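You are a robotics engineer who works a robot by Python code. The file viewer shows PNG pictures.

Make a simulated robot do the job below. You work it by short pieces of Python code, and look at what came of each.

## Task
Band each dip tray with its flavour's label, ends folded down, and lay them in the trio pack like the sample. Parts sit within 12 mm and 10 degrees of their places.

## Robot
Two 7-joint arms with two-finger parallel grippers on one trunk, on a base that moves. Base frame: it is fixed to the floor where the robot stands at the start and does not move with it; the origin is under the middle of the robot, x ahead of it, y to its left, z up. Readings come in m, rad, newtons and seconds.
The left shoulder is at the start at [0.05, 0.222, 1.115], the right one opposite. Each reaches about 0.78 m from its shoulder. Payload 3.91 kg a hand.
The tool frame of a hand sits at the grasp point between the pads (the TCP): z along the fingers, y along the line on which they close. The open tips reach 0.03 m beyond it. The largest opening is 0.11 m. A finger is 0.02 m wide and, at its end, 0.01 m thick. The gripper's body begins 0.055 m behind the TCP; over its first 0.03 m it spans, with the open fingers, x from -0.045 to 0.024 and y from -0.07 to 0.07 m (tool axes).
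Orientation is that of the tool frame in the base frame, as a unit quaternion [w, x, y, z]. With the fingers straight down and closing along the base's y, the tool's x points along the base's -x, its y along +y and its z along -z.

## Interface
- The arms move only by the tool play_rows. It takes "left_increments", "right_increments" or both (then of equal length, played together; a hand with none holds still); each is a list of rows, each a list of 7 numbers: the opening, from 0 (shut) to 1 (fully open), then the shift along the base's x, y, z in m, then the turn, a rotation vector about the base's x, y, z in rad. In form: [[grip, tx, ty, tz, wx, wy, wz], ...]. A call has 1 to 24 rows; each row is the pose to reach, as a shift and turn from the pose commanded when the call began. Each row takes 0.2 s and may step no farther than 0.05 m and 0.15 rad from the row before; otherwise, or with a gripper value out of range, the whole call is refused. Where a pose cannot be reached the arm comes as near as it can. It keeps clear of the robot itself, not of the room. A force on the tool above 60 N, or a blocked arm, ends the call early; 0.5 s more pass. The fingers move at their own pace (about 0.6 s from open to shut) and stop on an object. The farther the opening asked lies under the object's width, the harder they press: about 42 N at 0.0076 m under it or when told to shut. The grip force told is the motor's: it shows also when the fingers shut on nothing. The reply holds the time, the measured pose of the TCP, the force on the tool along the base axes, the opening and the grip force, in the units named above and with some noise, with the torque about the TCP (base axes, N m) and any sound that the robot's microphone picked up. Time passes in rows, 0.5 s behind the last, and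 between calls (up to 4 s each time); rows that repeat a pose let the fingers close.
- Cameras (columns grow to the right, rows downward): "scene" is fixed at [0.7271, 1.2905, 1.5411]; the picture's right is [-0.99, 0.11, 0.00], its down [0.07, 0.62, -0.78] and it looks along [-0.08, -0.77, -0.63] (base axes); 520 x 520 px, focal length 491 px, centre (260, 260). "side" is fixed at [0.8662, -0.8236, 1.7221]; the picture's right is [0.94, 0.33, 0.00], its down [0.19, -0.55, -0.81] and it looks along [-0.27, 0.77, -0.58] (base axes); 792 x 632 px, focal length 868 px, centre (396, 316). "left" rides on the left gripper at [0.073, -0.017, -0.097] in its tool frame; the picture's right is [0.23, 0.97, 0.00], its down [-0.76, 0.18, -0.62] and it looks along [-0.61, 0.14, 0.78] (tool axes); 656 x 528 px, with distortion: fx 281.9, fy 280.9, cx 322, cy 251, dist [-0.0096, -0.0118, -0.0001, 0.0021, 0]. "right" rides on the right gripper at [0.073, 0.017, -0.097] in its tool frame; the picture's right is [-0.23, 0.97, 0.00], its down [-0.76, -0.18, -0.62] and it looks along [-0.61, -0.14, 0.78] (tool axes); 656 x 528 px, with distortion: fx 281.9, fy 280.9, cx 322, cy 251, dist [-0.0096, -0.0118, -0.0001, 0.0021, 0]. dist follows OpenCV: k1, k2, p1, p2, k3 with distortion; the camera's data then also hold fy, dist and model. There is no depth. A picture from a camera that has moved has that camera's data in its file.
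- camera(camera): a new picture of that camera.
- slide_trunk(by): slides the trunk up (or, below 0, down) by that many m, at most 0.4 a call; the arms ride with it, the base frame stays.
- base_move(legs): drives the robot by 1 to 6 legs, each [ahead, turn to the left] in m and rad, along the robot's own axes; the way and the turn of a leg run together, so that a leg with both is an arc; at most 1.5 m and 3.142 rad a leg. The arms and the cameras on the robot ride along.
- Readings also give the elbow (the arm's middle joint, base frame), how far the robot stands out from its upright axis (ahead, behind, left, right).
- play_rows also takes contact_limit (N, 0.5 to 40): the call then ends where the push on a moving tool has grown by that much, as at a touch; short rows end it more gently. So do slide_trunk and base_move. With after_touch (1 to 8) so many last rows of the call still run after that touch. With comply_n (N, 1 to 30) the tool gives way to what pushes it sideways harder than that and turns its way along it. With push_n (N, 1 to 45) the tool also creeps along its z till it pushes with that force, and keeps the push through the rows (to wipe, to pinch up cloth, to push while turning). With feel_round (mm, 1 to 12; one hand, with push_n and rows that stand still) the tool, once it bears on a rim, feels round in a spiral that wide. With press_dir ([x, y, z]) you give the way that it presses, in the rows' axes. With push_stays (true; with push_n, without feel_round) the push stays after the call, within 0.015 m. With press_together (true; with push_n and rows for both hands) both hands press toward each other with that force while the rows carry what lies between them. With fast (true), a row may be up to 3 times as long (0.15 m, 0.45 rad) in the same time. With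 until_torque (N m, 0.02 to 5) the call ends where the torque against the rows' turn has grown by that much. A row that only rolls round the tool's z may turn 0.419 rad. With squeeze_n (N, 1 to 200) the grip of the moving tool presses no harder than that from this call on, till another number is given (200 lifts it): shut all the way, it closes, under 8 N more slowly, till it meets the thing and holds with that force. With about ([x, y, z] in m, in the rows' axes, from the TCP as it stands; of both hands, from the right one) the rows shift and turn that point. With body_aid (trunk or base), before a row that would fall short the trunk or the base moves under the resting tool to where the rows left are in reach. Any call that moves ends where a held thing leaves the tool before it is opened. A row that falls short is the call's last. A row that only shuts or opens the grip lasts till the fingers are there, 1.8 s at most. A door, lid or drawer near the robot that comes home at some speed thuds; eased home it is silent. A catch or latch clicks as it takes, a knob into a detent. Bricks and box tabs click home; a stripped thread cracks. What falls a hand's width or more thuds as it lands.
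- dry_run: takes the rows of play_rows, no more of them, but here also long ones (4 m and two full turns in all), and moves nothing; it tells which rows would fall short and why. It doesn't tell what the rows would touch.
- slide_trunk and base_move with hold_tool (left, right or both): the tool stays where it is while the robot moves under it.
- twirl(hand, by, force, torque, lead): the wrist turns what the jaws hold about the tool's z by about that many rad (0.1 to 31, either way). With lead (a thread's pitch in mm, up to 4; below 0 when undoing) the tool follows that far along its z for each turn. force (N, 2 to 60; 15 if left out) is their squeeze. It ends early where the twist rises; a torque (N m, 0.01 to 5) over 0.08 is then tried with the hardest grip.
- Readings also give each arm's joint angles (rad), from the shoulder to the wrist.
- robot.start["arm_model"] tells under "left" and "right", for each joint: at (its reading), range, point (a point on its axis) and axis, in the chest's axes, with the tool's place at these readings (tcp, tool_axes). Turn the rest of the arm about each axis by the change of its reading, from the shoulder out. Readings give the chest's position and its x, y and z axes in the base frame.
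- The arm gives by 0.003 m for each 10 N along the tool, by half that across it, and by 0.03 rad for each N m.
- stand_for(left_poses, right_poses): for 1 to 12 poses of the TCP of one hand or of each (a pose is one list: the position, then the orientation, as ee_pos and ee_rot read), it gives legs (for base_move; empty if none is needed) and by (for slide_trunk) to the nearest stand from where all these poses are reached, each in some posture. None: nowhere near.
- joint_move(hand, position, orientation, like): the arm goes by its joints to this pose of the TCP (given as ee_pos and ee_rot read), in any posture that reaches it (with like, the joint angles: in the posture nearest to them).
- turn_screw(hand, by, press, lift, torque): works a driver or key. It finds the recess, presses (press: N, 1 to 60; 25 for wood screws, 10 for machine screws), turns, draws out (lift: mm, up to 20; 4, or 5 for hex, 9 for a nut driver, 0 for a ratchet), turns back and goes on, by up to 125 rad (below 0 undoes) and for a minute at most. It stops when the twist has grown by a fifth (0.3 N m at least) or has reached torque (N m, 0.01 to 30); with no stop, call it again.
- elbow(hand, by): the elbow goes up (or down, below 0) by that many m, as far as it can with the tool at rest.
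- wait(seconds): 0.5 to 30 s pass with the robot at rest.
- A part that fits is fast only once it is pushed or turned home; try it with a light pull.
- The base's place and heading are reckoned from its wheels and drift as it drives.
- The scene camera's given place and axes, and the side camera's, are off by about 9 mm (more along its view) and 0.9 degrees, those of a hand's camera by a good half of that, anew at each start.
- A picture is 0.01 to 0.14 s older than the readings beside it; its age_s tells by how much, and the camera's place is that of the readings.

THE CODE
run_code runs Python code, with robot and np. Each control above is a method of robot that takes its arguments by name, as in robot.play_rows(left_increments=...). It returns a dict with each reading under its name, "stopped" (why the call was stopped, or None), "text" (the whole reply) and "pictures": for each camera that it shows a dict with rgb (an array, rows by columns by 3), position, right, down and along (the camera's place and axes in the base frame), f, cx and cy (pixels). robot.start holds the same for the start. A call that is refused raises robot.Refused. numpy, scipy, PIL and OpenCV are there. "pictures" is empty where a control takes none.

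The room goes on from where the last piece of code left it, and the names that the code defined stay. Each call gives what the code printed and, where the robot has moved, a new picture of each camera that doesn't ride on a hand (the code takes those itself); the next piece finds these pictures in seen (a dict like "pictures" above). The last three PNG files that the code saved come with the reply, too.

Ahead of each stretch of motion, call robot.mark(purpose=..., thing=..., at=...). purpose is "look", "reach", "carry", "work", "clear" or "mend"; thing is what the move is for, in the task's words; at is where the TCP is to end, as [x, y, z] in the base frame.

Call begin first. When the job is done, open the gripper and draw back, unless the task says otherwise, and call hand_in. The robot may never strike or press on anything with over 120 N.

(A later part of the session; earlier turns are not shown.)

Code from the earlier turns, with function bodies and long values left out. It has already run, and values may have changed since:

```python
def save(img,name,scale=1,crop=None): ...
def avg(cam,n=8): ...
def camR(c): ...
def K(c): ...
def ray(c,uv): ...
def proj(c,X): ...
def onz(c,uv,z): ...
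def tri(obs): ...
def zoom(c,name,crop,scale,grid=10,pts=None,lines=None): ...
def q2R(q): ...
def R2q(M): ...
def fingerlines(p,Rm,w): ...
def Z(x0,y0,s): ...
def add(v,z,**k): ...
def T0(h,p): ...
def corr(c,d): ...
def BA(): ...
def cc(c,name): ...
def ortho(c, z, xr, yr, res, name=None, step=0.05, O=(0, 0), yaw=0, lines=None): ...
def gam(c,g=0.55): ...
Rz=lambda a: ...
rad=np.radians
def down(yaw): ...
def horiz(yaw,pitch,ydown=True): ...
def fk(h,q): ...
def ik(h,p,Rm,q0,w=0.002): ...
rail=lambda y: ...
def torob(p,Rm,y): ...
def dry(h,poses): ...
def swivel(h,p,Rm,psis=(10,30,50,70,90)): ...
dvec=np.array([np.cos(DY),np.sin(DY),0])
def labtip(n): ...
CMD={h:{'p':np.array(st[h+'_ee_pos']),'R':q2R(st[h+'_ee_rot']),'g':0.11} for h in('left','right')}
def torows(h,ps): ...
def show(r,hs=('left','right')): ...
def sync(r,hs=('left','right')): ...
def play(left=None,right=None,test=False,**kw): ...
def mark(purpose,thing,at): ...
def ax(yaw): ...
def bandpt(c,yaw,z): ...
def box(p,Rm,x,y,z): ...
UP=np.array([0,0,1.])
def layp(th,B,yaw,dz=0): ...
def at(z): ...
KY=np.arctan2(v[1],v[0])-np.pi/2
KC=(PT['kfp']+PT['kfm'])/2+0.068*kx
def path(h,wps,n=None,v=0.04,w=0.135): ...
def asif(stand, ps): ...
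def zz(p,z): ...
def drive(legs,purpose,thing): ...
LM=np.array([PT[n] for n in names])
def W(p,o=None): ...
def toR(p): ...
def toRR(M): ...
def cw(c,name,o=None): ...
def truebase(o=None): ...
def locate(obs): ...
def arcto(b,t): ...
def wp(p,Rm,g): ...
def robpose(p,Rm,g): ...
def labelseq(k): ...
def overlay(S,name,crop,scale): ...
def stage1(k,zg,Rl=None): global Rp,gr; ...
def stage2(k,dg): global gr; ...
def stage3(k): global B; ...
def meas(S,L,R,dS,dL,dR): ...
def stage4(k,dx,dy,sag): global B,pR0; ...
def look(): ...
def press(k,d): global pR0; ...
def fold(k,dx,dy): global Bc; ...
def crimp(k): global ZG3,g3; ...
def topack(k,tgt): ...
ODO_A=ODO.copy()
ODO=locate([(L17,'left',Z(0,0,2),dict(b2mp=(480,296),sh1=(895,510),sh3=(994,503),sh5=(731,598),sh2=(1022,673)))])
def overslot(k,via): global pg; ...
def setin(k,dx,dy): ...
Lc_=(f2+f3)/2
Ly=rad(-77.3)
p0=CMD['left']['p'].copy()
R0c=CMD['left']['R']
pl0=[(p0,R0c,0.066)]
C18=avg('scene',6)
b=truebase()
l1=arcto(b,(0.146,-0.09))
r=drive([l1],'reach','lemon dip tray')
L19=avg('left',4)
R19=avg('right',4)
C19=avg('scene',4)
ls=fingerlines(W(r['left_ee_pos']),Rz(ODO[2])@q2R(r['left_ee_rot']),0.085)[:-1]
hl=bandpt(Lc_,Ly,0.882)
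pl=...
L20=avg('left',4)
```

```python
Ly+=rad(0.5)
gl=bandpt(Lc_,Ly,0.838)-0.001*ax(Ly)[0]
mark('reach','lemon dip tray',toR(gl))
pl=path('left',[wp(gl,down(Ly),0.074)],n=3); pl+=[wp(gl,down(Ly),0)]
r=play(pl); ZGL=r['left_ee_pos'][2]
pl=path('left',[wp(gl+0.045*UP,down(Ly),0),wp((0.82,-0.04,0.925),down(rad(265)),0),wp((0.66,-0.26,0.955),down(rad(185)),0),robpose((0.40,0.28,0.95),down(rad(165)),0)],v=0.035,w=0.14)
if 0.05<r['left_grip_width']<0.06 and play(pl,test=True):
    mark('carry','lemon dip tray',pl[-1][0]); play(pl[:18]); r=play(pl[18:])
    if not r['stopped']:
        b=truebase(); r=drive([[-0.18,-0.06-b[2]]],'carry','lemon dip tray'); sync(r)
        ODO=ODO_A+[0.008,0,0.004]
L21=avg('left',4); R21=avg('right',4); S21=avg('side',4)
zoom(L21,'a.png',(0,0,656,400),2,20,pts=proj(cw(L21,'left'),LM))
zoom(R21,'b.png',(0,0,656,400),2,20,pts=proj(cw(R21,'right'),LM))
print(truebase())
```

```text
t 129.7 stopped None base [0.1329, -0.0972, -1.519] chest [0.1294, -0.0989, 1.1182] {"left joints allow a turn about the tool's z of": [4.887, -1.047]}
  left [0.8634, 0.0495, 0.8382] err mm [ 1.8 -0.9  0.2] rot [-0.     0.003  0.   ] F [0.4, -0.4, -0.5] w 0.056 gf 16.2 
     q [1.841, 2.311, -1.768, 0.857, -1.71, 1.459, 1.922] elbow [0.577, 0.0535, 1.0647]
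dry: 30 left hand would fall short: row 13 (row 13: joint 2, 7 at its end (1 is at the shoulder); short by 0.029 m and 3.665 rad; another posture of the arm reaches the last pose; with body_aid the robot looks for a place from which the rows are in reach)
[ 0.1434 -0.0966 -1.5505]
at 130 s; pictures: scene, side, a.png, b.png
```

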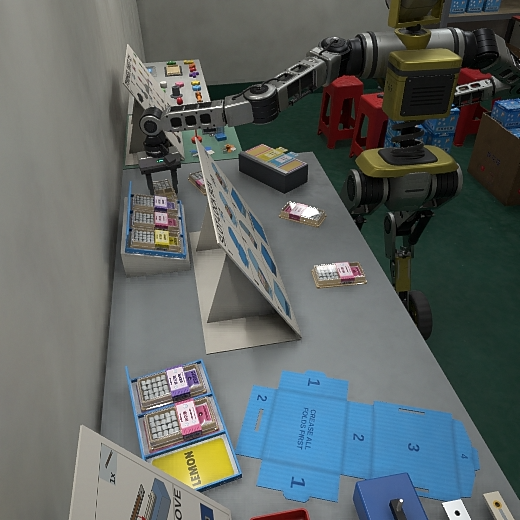

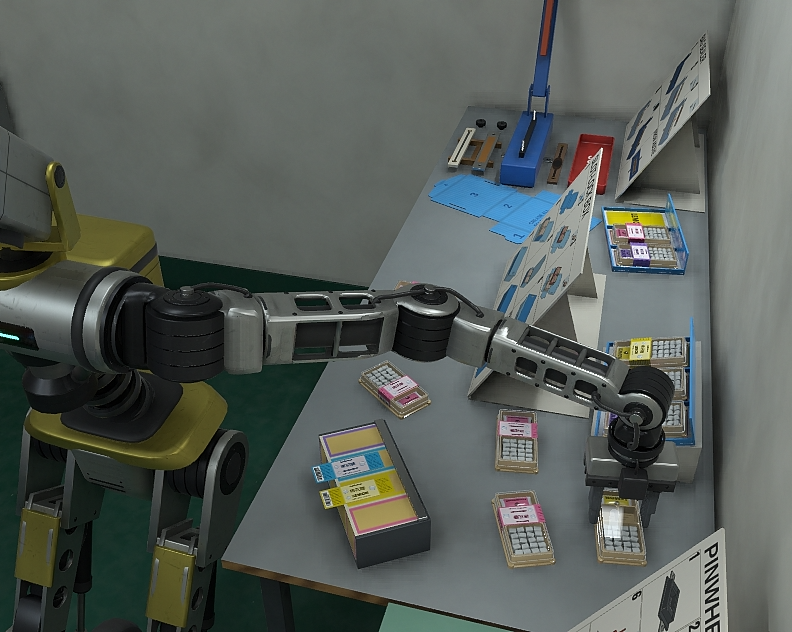

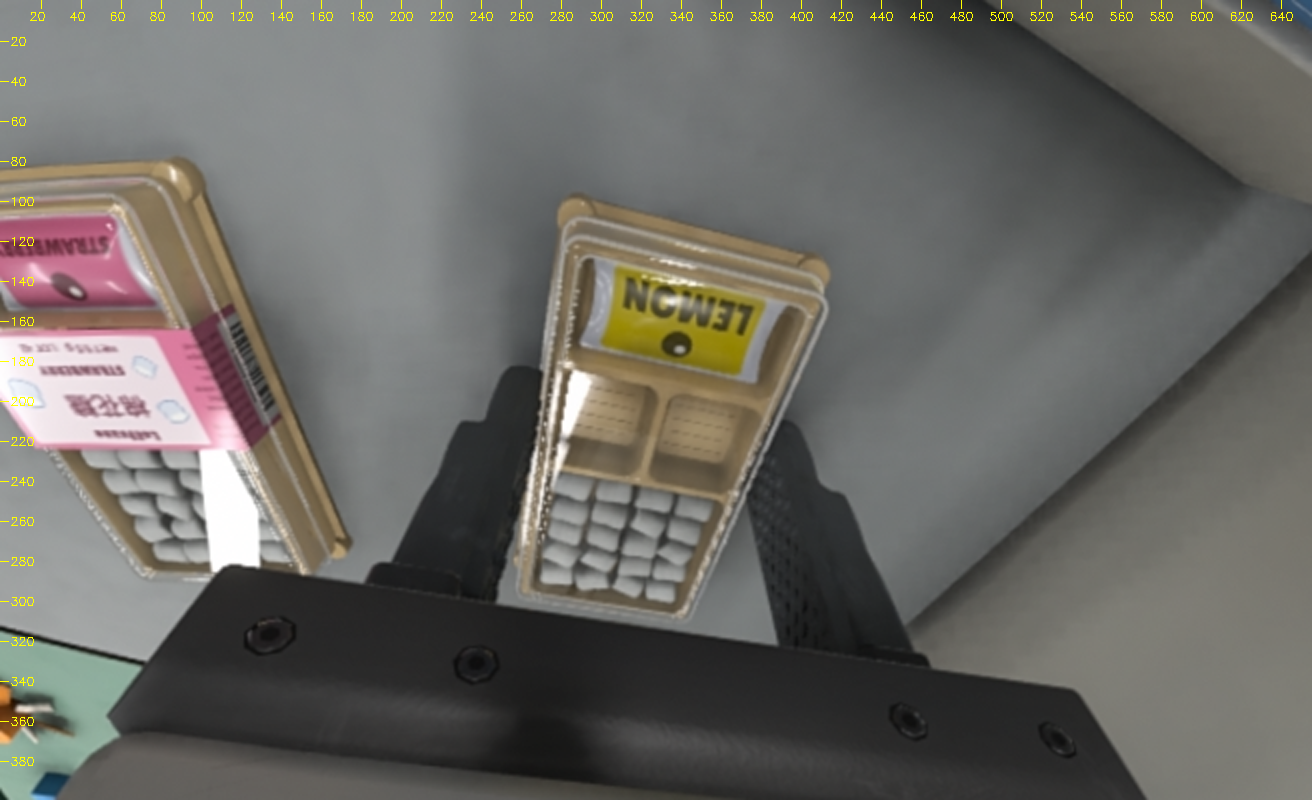

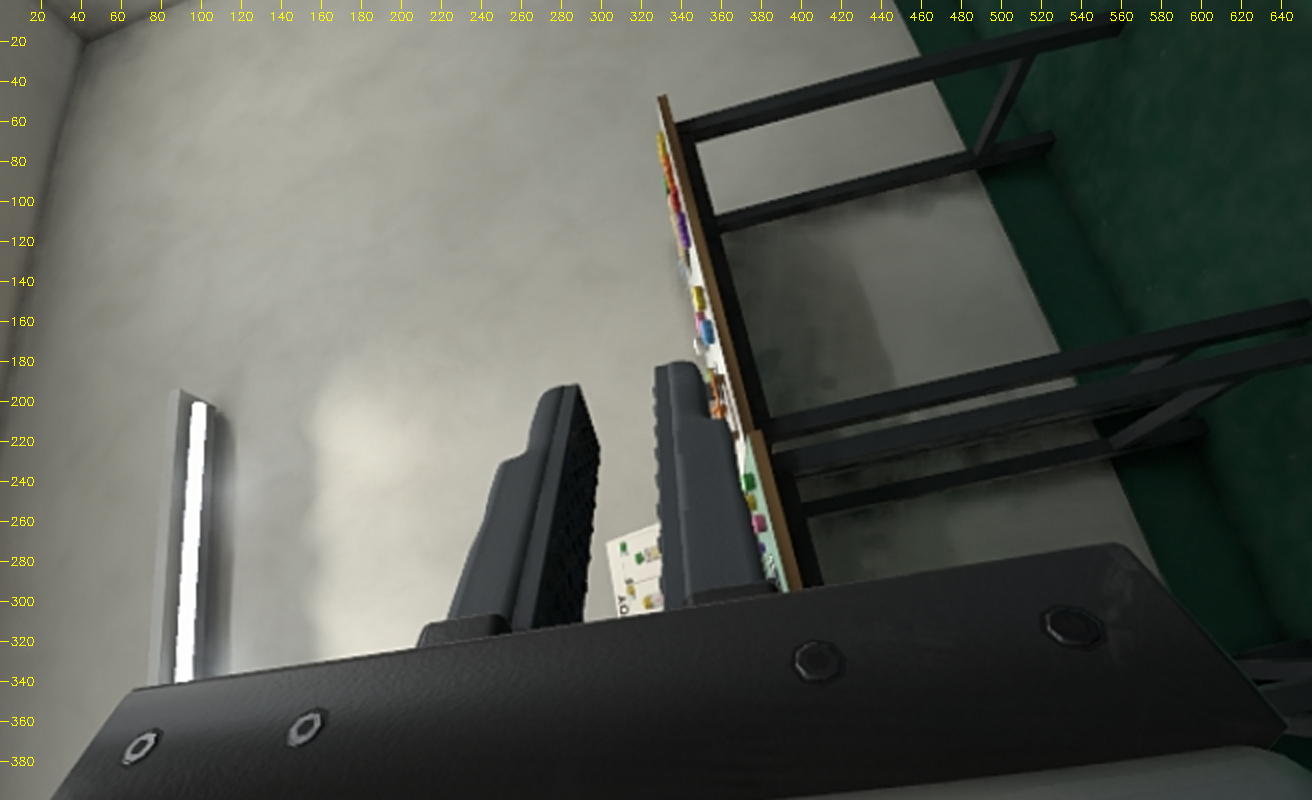

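```python
pl=path('left',[wp(gl+0.045*UP,down(Ly),0),wp((0.82,-0.04,0.925),down(rad(265)),0),wp((0.66,-0.26,0.955),down(rad(190)),0),robpose((0.40,0.28,0.95),down(rad(198)),0)],v=0.04,w=0.145)
if play(pl,test=True):
    mark('carry','lemon dip tray',pl[-1][0]); r=play(pl)
    if not r['stopped']:
        b=truebase(); r=drive([[-0.18,-0.06-b[2]]],'carry','lemon dip tray'); sync(r)
        ODO=ODO_A+[0.008,0,0.004]
L21=avg('left',4); R21=avg('right',4); S21=avg('side',4)
zoom(L21,'a.png',(0,0,656,400),2,20,pts=proj(cw(L21,'left'),LM))
zoom(R21,'b.png',(0,0,656,400),2,20,pts=proj(cw(R21,'right'),LM))
print(truebase())
```

```text
dry: 25 every row is in reach
t 136.2 stopped None base [0.1329, -0.0972, -1.519] chest [0.1295, -0.0988, 1.1178] {"left joints allow a turn about the tool's z of": [4.014, -1.745]}
  left [0.4351, -0.483, 0.9504] err mm [ 1.9 -0.8  0.4] rot [0.004 0.002 0.004] F [-0.2, 1.0, -0.1] w 0.0558 gf 15.6 
     q [1.611, 1.136, -1.541, 1.969, -1.524, 1.625, 1.15] elbow [0.6207, -0.2657, 1.1247]
aim [ 0.016  0.017 -0.028]
t 140.2 stopped None base [0.0118, 0.0182, -0.086] chest [0.015, 0.0152, 1.1176] {}
  left [0.4372, 0.2649, 0.9506] err mm [2.8 2.1 0.6] rot [0.002 0.004 0.004] F [-0.6, -0.4, 0.0] w 0.0558 gf 15.9 
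     q [1.609, 1.136, -1.539, 1.97, -1.525, 1.625, 1.152] elbow [0.2469, 0.4813, 1.1241]
  right [0.3639, -0.0854, 0.89] err mm [ 2.4 -0.2 -0.9] rot [ 0.001 -0.002  0.001] F [1.3, -0.9, -0.2] w 0.0171 gf 0.0 
     q [0.712, 0.998, -1.665, 2.328, -1.058, -0.82, 0.262] elbow [0.1403, -0.4569, 0.9824]
[ 0.0219  0.0203 -0.0802]
at 140 s; pictures: scene, side, a.png, b.png
```

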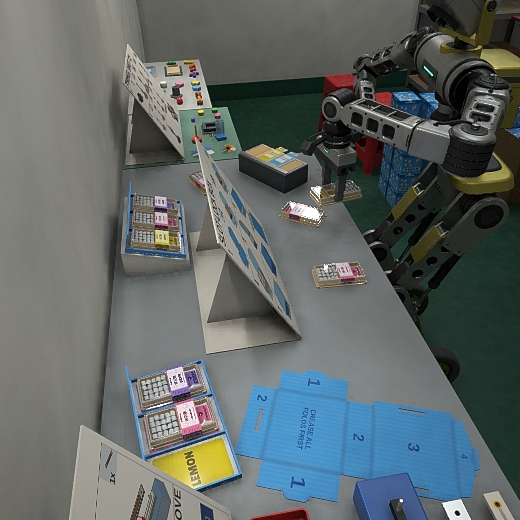

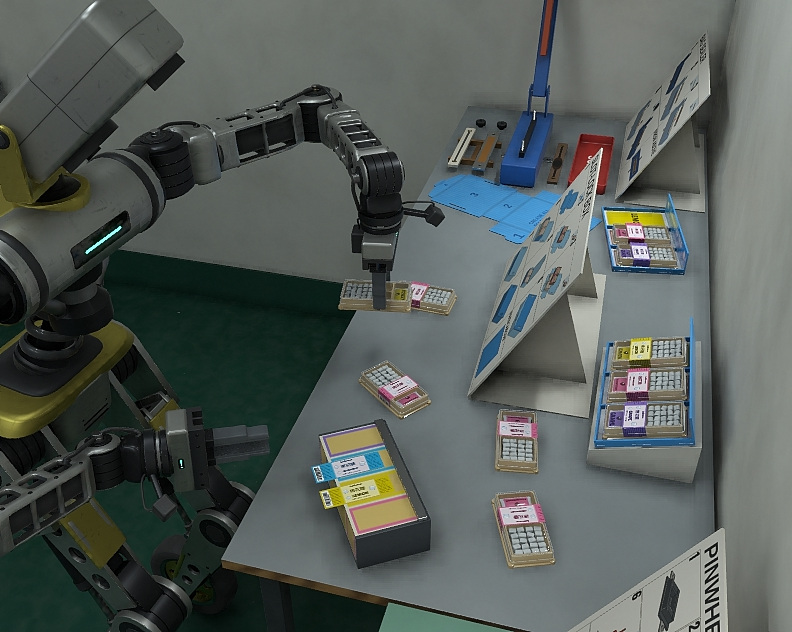

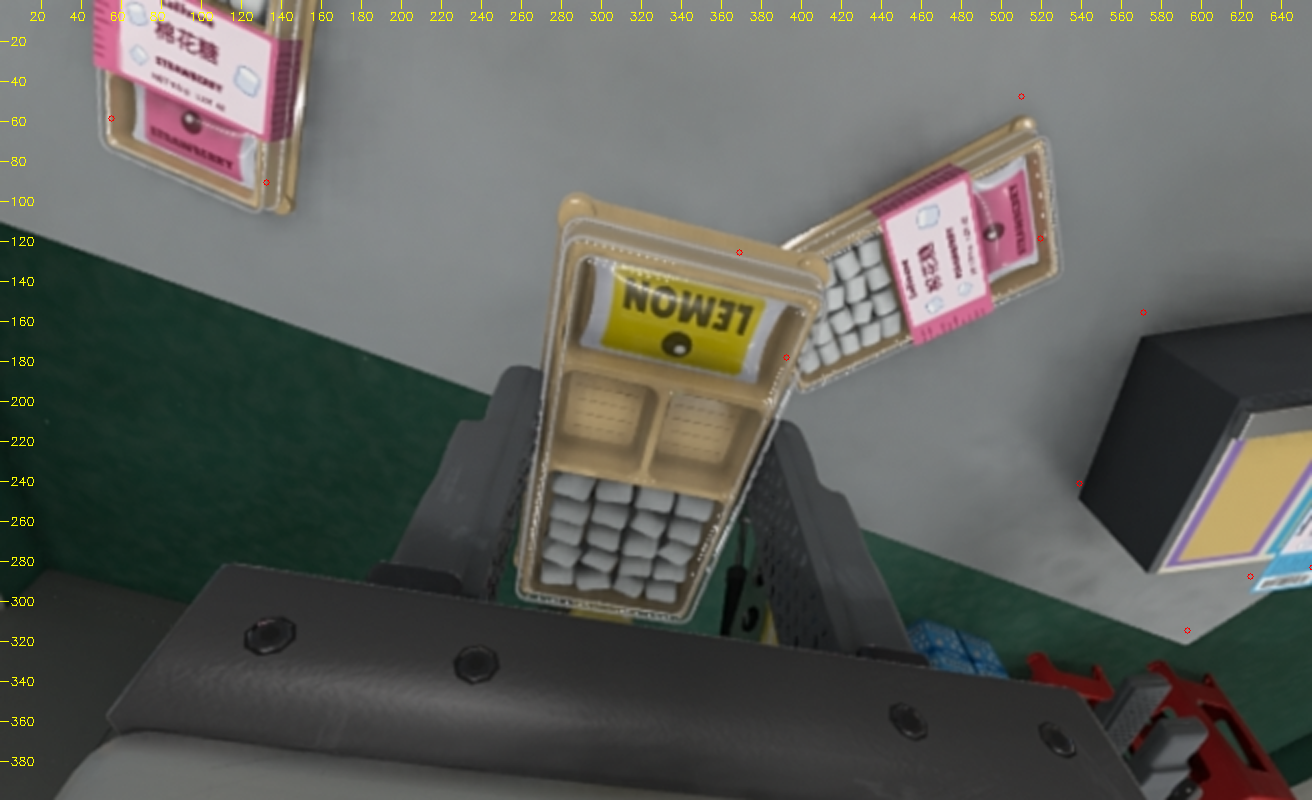

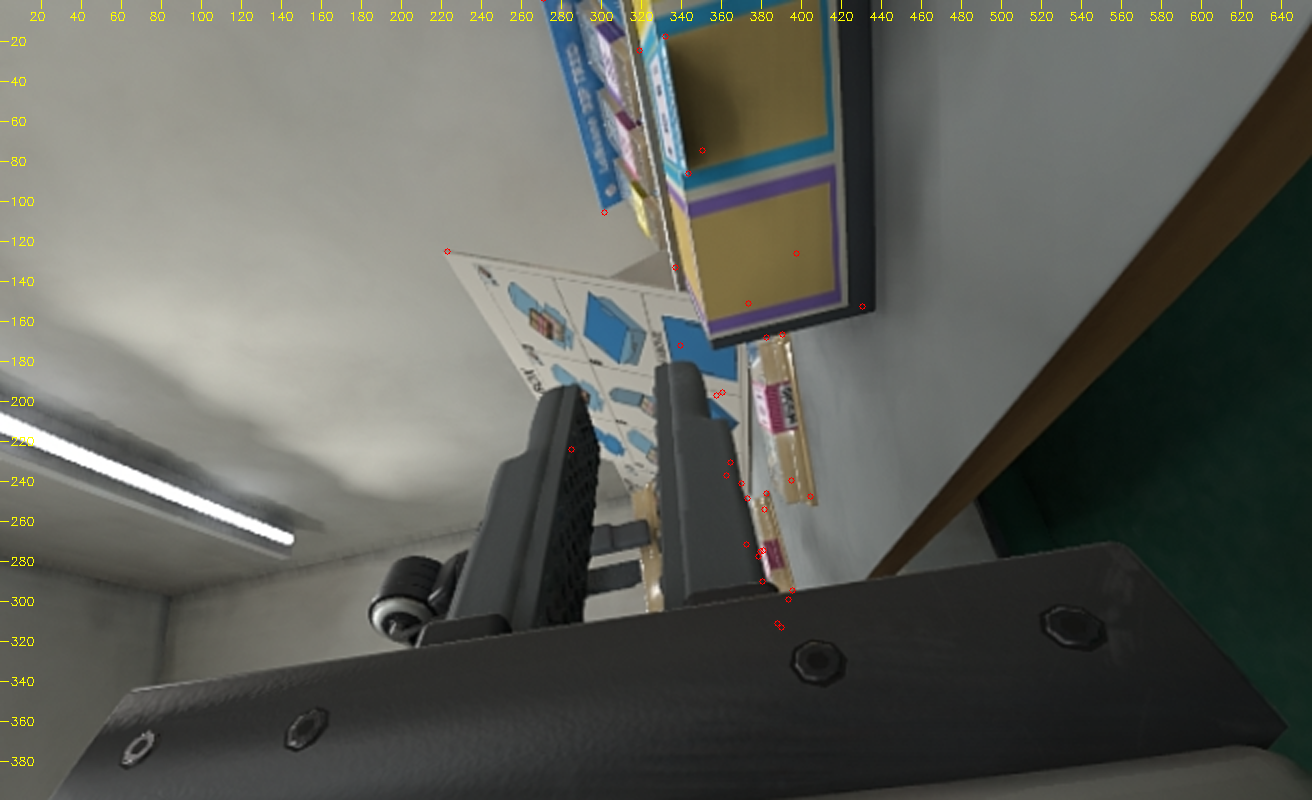

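```python
ODO=locate([(R21,'right',Z(0,0,2),dict(ctm=(443,251),mhp=(603,210),dfp=(876,311),btp=(686,174))),(L21,'left',Z(0,0,2),dict(b2sm=(284,204),b1c=(1024,125),dbp=(1141,337),dfp=(1078,497),tc=(1186,645),btp=(1250,593)))])
overlay(S21,'a.png',(180,400,300,490),7); overlay(S21,'b.png',(325,240,425,330),7)
play(right=[wp(p,Rm,0) for p,Rm in labelseq('lemon')],test=True)
```

```text
odo [0.0177 0.0073 0.0113] res [-0.2 -0.7 -0.3 -0.5 -1.9 -0.7  2.6 -2.   0.2  0.1 -0.6  0.8 -0.5 -2.  -0.7  0.1 -2.3 -3.2 -3.8 -1.8] true base [ 0.0293  0.0256 -0.0747] -4.280923076244026
dry: 7 every row is in reach
at 140 s; pictures: scene, side, a.png, b.png
```

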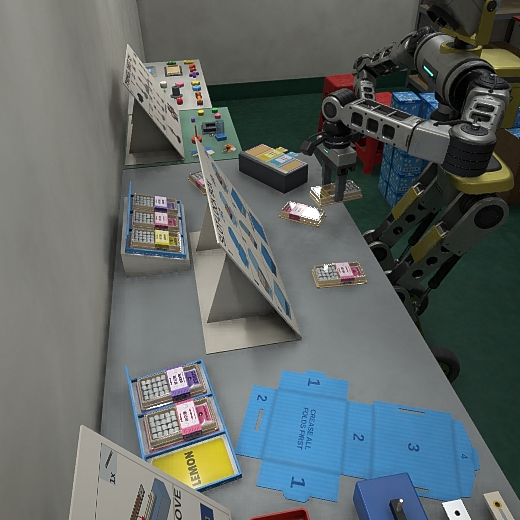

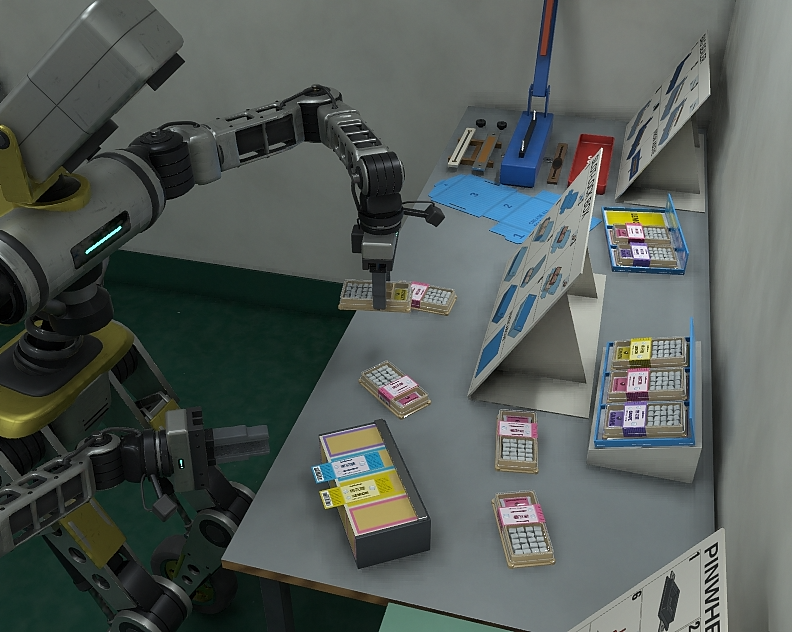

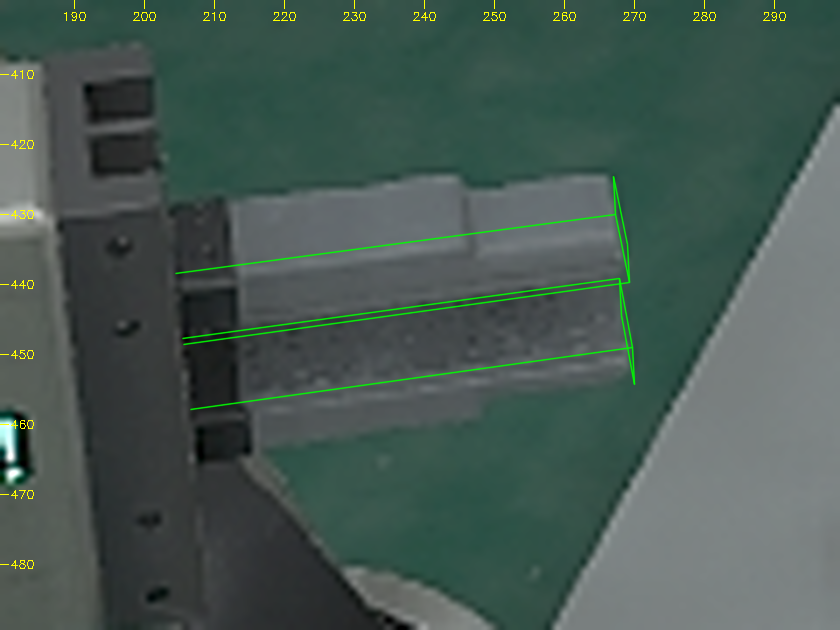

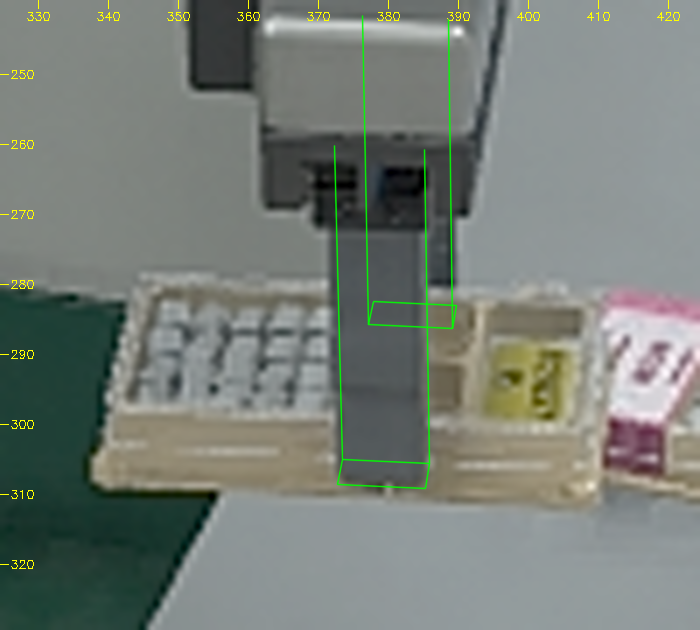

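```python
stage1('lemon',ZGL)
R22=avg('right',4); S22=avg('side',4)
overlay(S22,'a.png',(240,430,400,560),7); zoom(R22,'b.png',(220,80,420,300),4,10,pts=proj(cw(R22,'right'),LM))
```

```text
dry: 15 every row is in reach
t 143.7 stopped None base [0.0117, 0.0182, -0.085] chest [0.0149, 0.0154, 1.1179] {"left joints allow a turn about the tool's z of": [3.142, -2.793], "right joints allow a turn about the tool's z of": [5.411, -3.84]}
  left [0.4293, 0.0751, 0.8387] err mm [ 1.1  0.1 -0.1] rot [0.001 0.002 0.002] F [-0.2, -0.1, 0.4] w 0.0558 gf 15.9 
     q [1.398, 0.552, -1.656, 1.82, -1.756, 1.438, 0.225] elbow [0.3524, 0.3503, 1.0685]
  right [0.4506, -0.1529, 0.8634] err mm [-0.4  0.3  0.5] rot [ 0.005 -0.    -0.001] F [-0.7, -0.3, -0.8] w 0.0171 gf 0.0 
     q [0.822, 1.075, -1.569, 1.995, -1.386, -0.471, 0.841] elbow [0.1434, -0.4719, 1.0092]
at 144 s; pictures: scene, side, a.png, b.png
```

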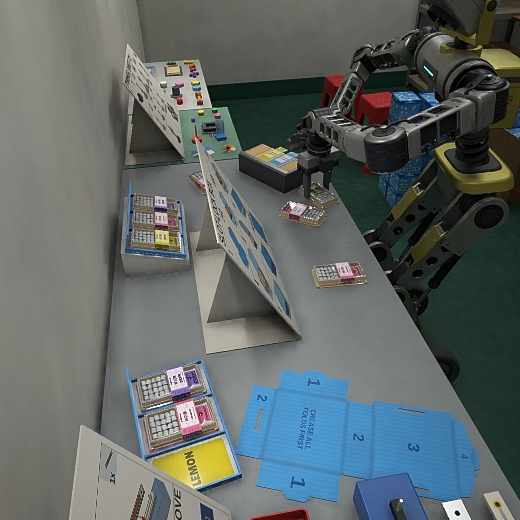

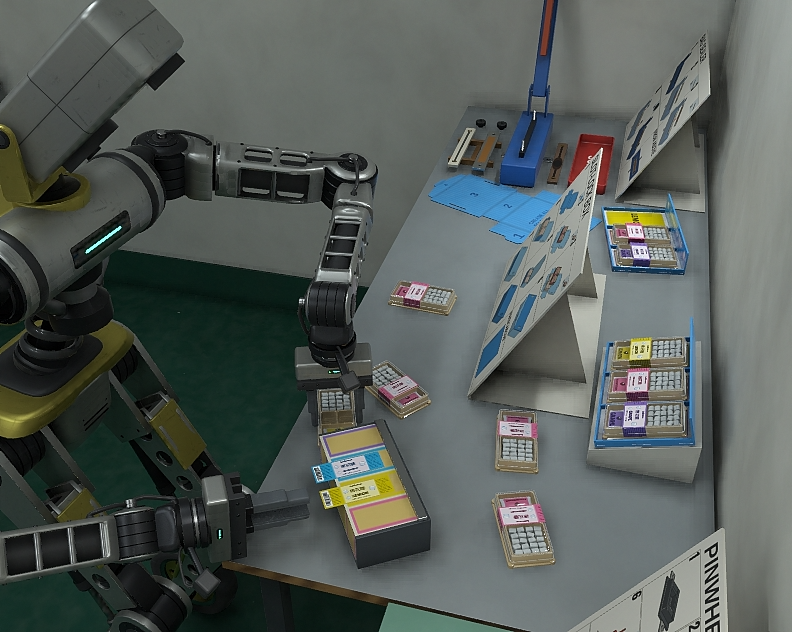

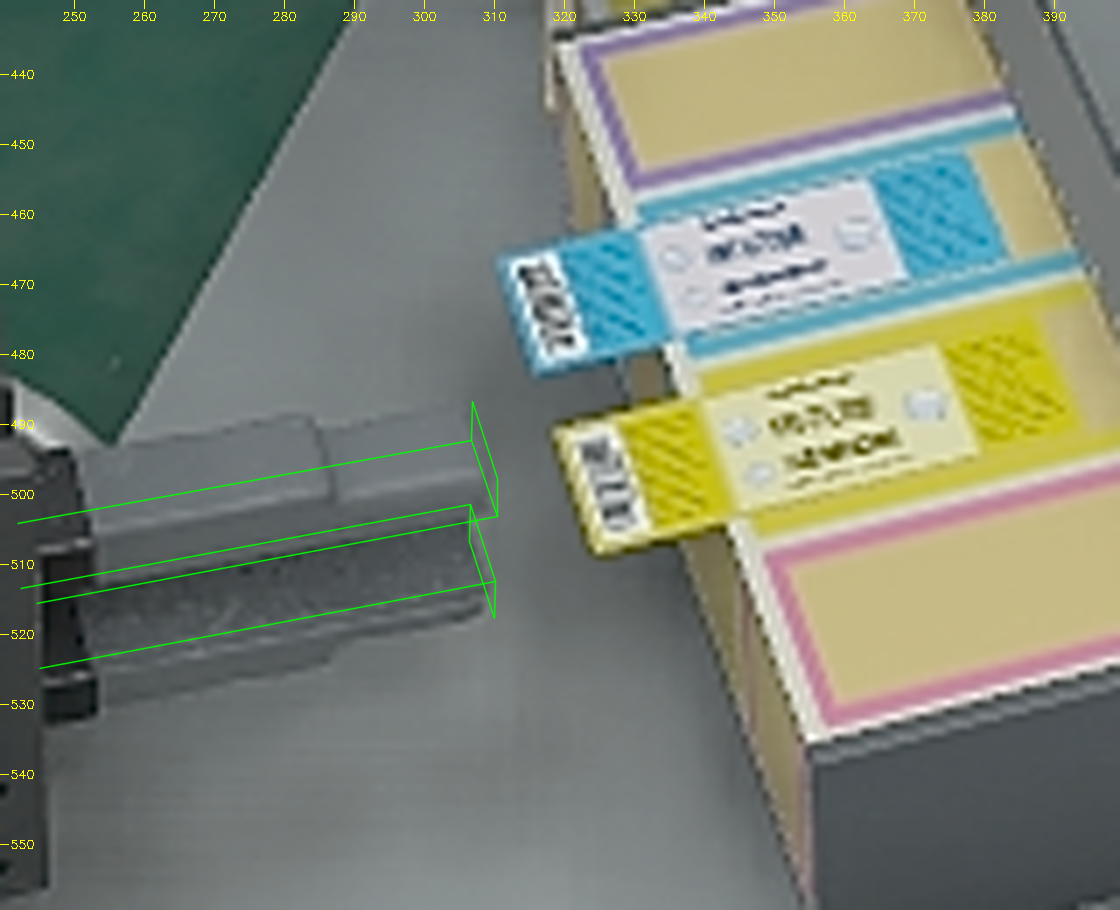

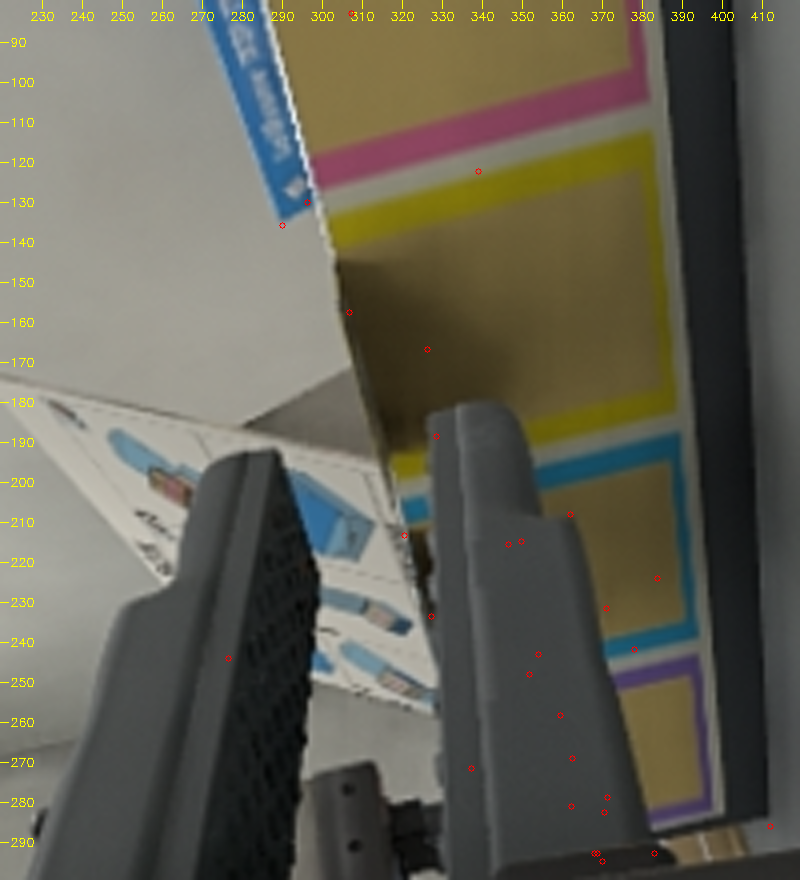

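```python
stage2('lemon',0.001*dvec-0.0006*UP)
```

```text
dry: 7 every row is in reach
t 146.3 stopped None base [0.0117, 0.0182, -0.085] chest [0.0148, 0.0154, 1.1178] {"left joints allow a turn about the tool's z of": [3.142, -2.793], "right joints allow a turn about the tool's z of": [5.585, -4.014]}
  left [0.4288, 0.0732, 0.9839] err mm [ 0.6 -1.8 -1.1] rot [-0.001  0.003  0.005] F [0.8, 0.0, 0.0] w 0.0284 gf 0.0 
     q [1.655, 0.56, -1.484, 1.847, -1.463, 1.677, 0.236] elbow [0.3553, 0.3521, 1.1393]
  right [0.4755, -0.1347, 0.8622] err mm [-0.4  0.  -0.1] rot [ 0.004  0.    -0.001] F [-0.8, 0.1, -0.3] w 0.0171 gf 0.1 
     q [0.85, 0.979, -1.55, 1.925, -1.286, -0.443, 0.764] elbow [0.1635, -0.4537, 0.9984]
at 147 s; pictures: scene, side, b.png, a.png
```

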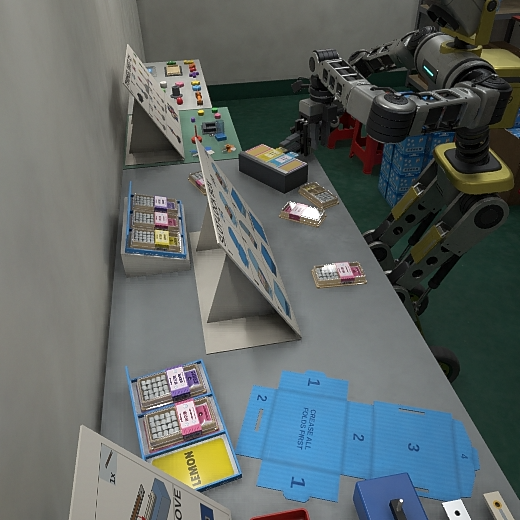

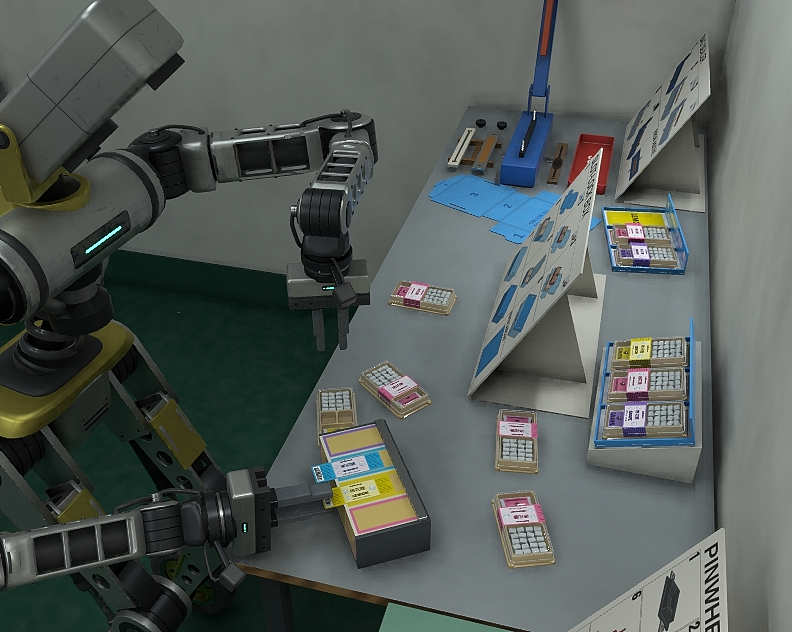

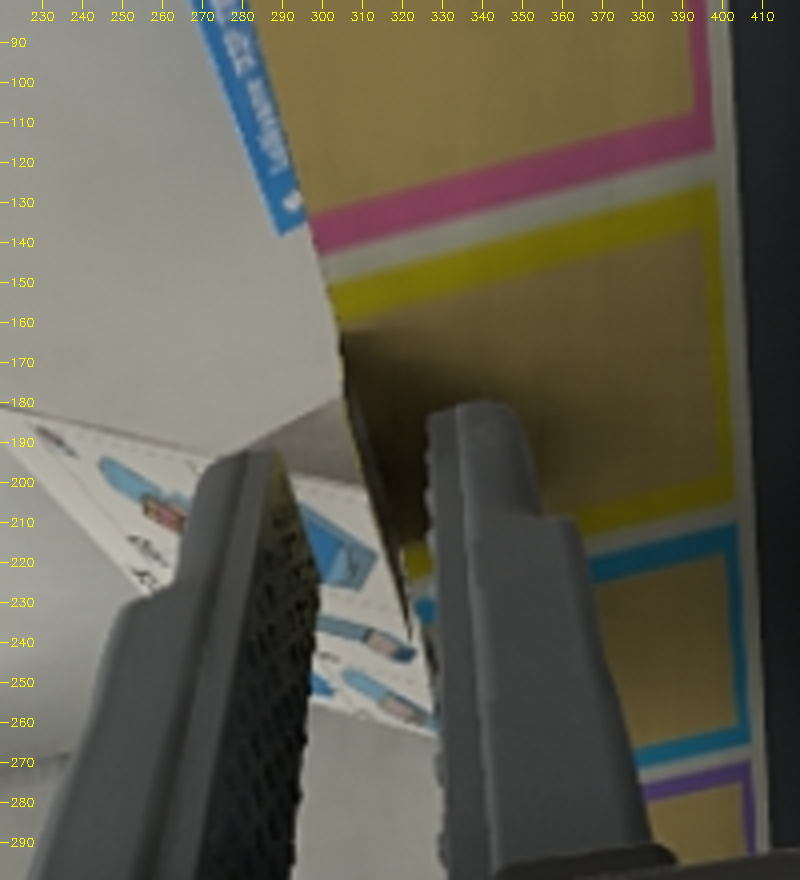

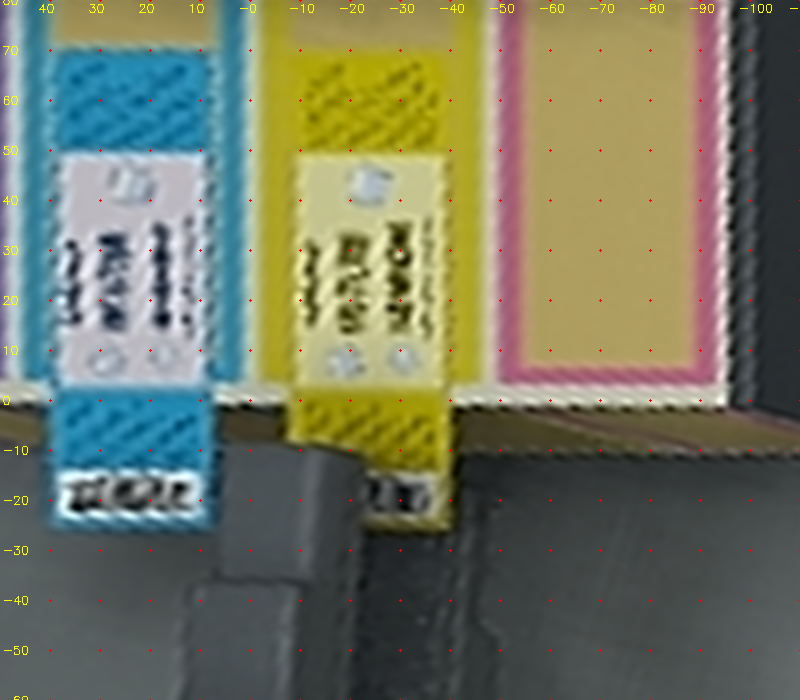

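```python
stage3('lemon')
R23=avg('right',4); S23=avg('side',4); L23=avg('left',4)
zoom(R23,'a.png',(270,60,530,300),4,10); zoom(gam(S23,0.7),'b.png',(240,340,390,460),8); zoom(L23,'c.png',(250,40,450,220),6,10)
```

```text
dry: 17 every row is in reach
t 148.1 stopped None base [0.0117, 0.0182, -0.085] chest [0.0148, 0.0153, 1.1178] {'left_mean force': [-0.31, 0.05, 0.11], 'right_mean force': [0.14, 0.23, 0.1], "right joints allow a turn about the tool's z of": [5.585, -4.014]}
  right [0.4755, -0.1348, 0.8622] err mm [-0.4 -0.1 -0.1] rot [ 0.004  0.    -0.001] F [0.6, 0.5, -0.4] w 0.0 gf 37.7 
     q [0.85, 0.979, -1.55, 1.925, -1.286, -0.443, 0.763] elbow [0.1635, -0.4537, 0.9984]
t 151.7 stopped None base [0.0117, 0.0182, -0.085] chest [0.0148, 0.0154, 1.1178] {"right joints allow a turn about the tool's z of": [2.793, -4.014]}
  right [0.3821, 0.0539, 0.9009] err mm [-0.6 -0.5  0.9] rot [ 0.003 -0.003 -0.004] F [-0.4, 0.0, 0.0] w 0.0 gf 38.3 
     q [0.731, 0.36, -1.696, 2.086, -0.876, -1.253, -0.045] elbow [0.2254, -0.3106, 0.9038]
at 152 s; pictures: scene, side, a.png, b.png, c.png
```

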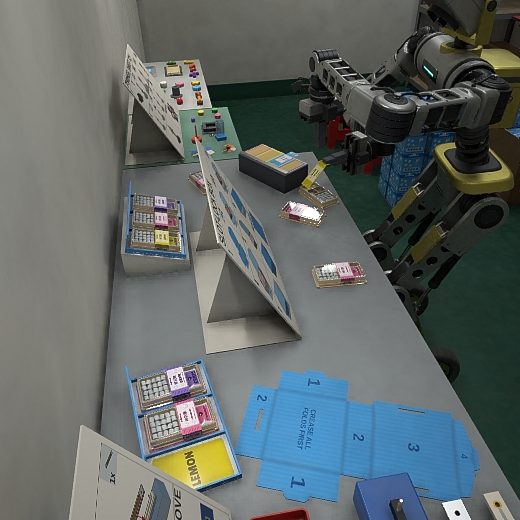

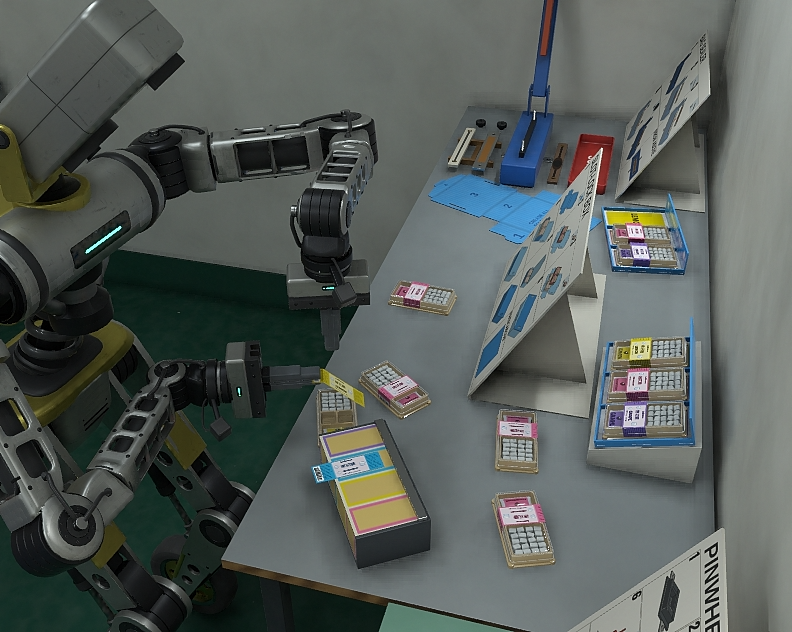

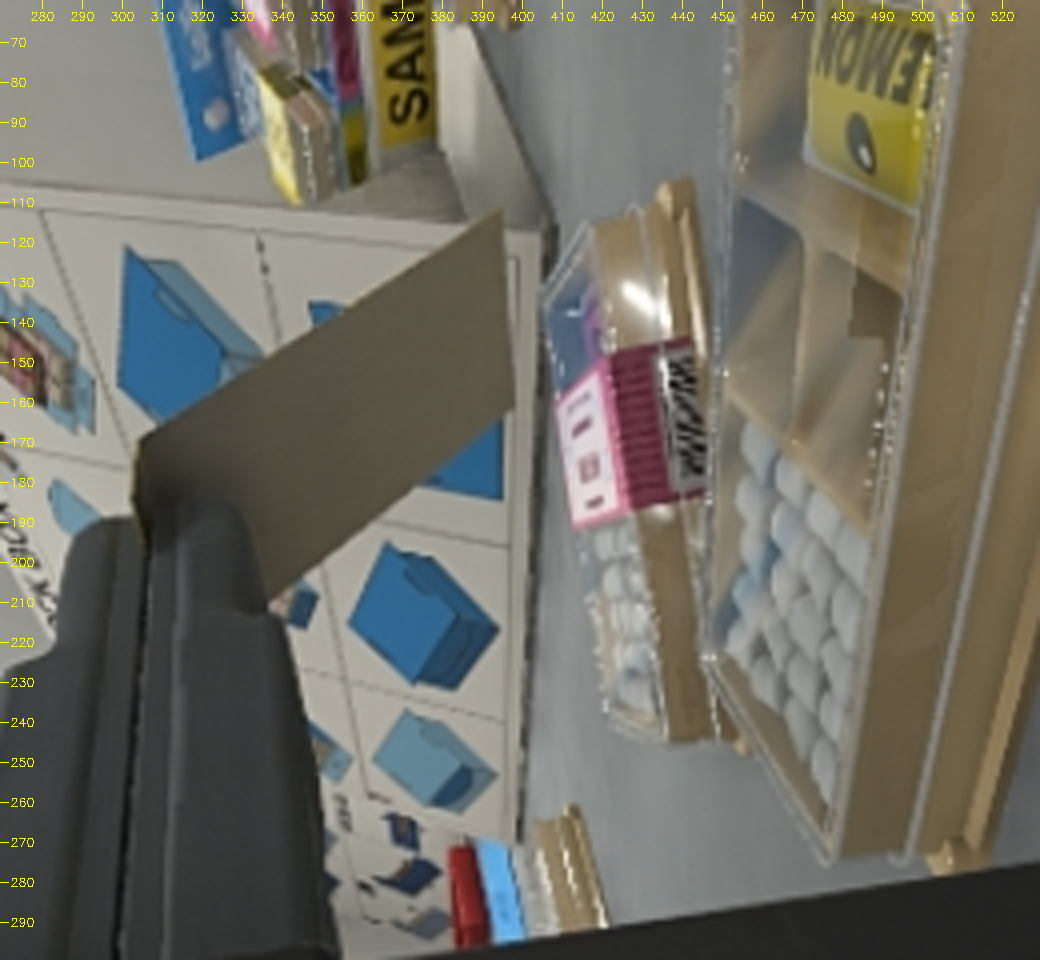

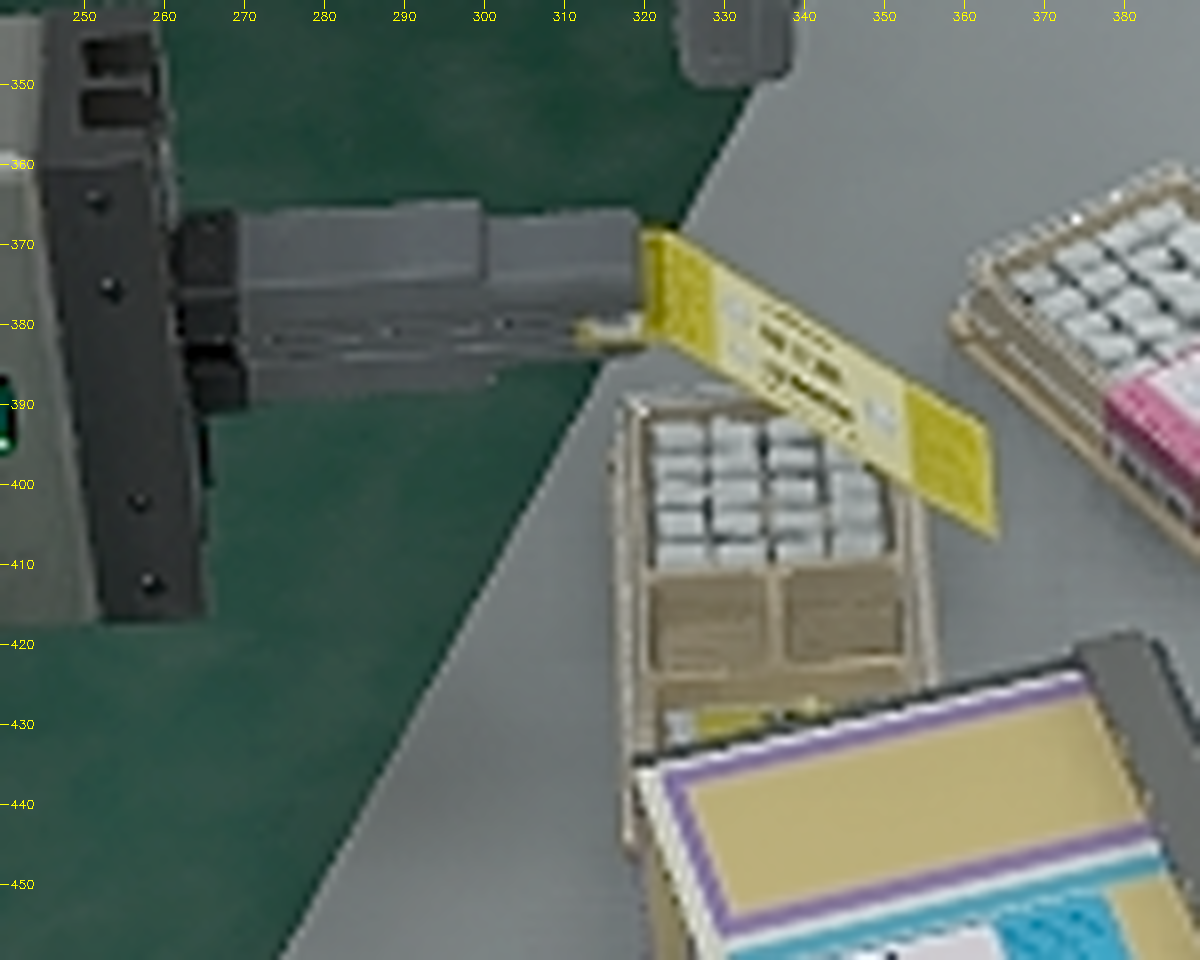

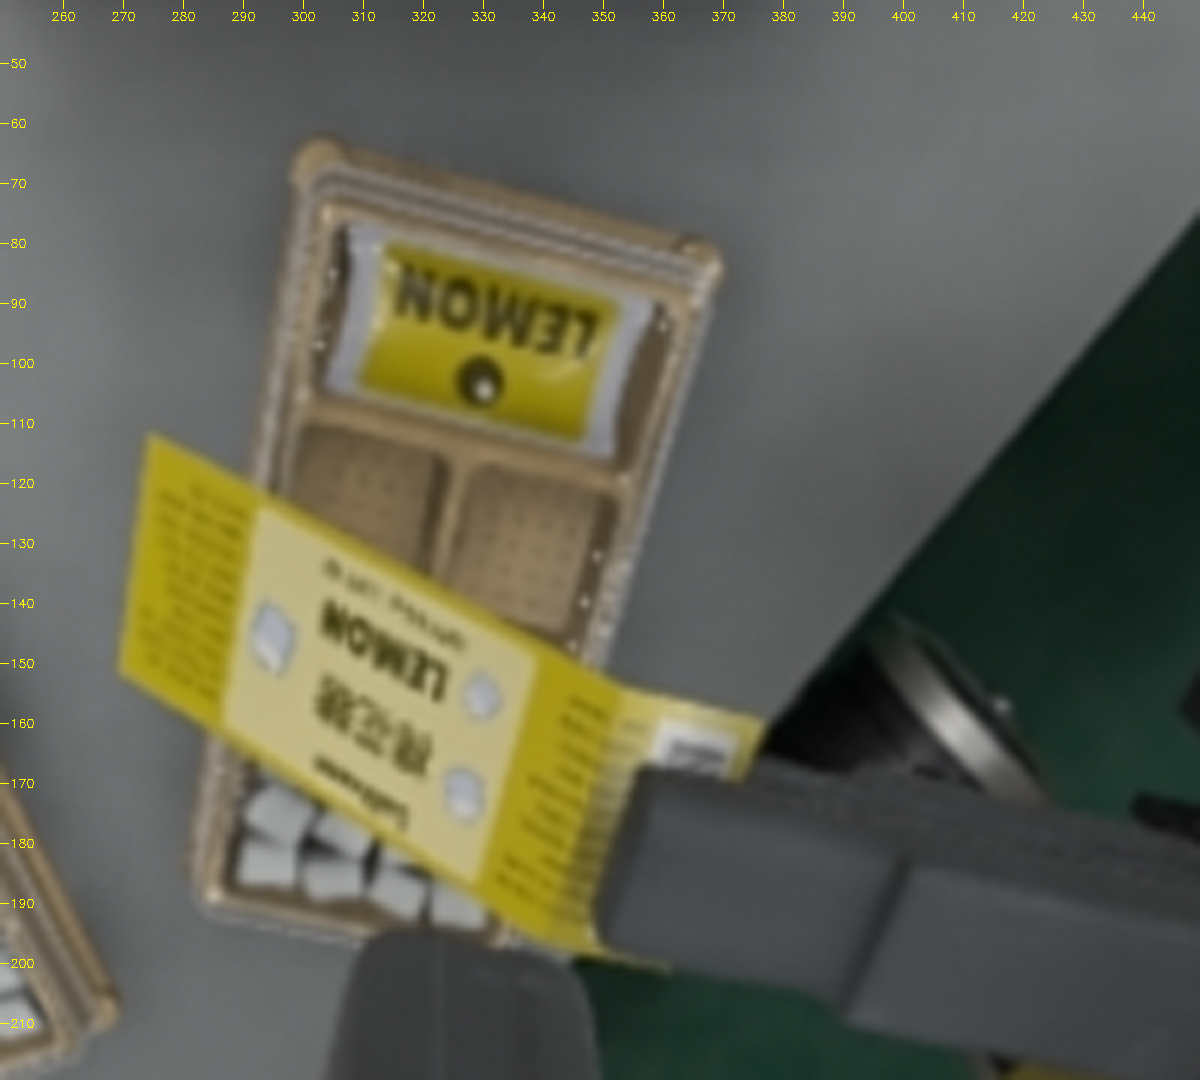

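```python
meas(S23,L23,R23,dict(ltm=(577,351),lhm=(664,343),lrm=(997,541),lrp=(990,428),x1=(778,669),x2=(774,568)),dict(ltm=(768,719),lhm=(624,684),lrm=(148,432),lrp=(118,672),x1=(461,451)),dict(lhm=(140,439),lrm=(502,208),lrp=(514,406),x1=(809,232)))
stage4('lemon',-0.0035,0.0017,42)
```

```text
tcp tray [-0.0122  0.0507  0.1009]
ltm [-0.028   0.0334  0.1002] [array([-0.3, -0.1]), array([-0.6, -0.4])]
lhm [-0.0274  0.0174  0.101 ] [array([-0.2, -0.5]), array([0.2, 1.2]), array([ 1.3, -3.3])]
lrm [-0.0272 -0.042   0.0473] [array([-0.3, -0.8]), array([-0.3,  0.4]), array([ 1.6, -2.6])]
lrp [ 0.0047 -0.0425  0.0475] [array([-0.6, -0.6]), array([-0.8,  0.1]), array([ 1.2, -1.6])]
x1 [-0.0276  0.0001  0.0198] [array([-0. , -0.9]), array([-0. ,  0.3]), array([ 2.7, -3.1])]
x1,x2 side [array([-0.0289,  0.0002,  0.019 ]), array([-0.0001, -0.0004,  0.019 ])] first tray [array([-0.026 ,  0.0011,  0.019 ]), array([0.0014, 0.0002, 0.019 ])]
sag 42.086454798639146
dry: 10 every row is in reach
t 154.1 stopped None base [0.0117, 0.0182, -0.085] chest [0.0148, 0.0153, 1.1175] {"left joints allow a turn about the tool's z of": [3.142, -2.793], "right joints allow a turn about the tool's z of": [2.967, -3.665]}
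  left [0.4288, 0.0703, 0.8687] err mm [ 0.7 -0.8 -2. ] rot [-0.001  0.003  0.005] F [0.5, -0.3, -0.6] w 0.0 gf 32.2 
     q [1.45, 0.55, -1.618, 1.84, -1.695, 1.492, 0.237] elbow [0.3581, 0.3501, 1.0858]
  right [0.3689, 0.0438, 0.8206] err mm [-0.9 -0.9  0.2] rot [ 0.002 -0.003 -0.001] F [-0.1, -0.3, 0.1] w 0.0 gf 38.3 
     q [0.623, 0.38, -1.784, 1.885, -1.098, -1.203, 0.178] elbow [0.202, -0.3157, 0.8852]
at 154 s; pictures: scene, side, a.png, c.png
```

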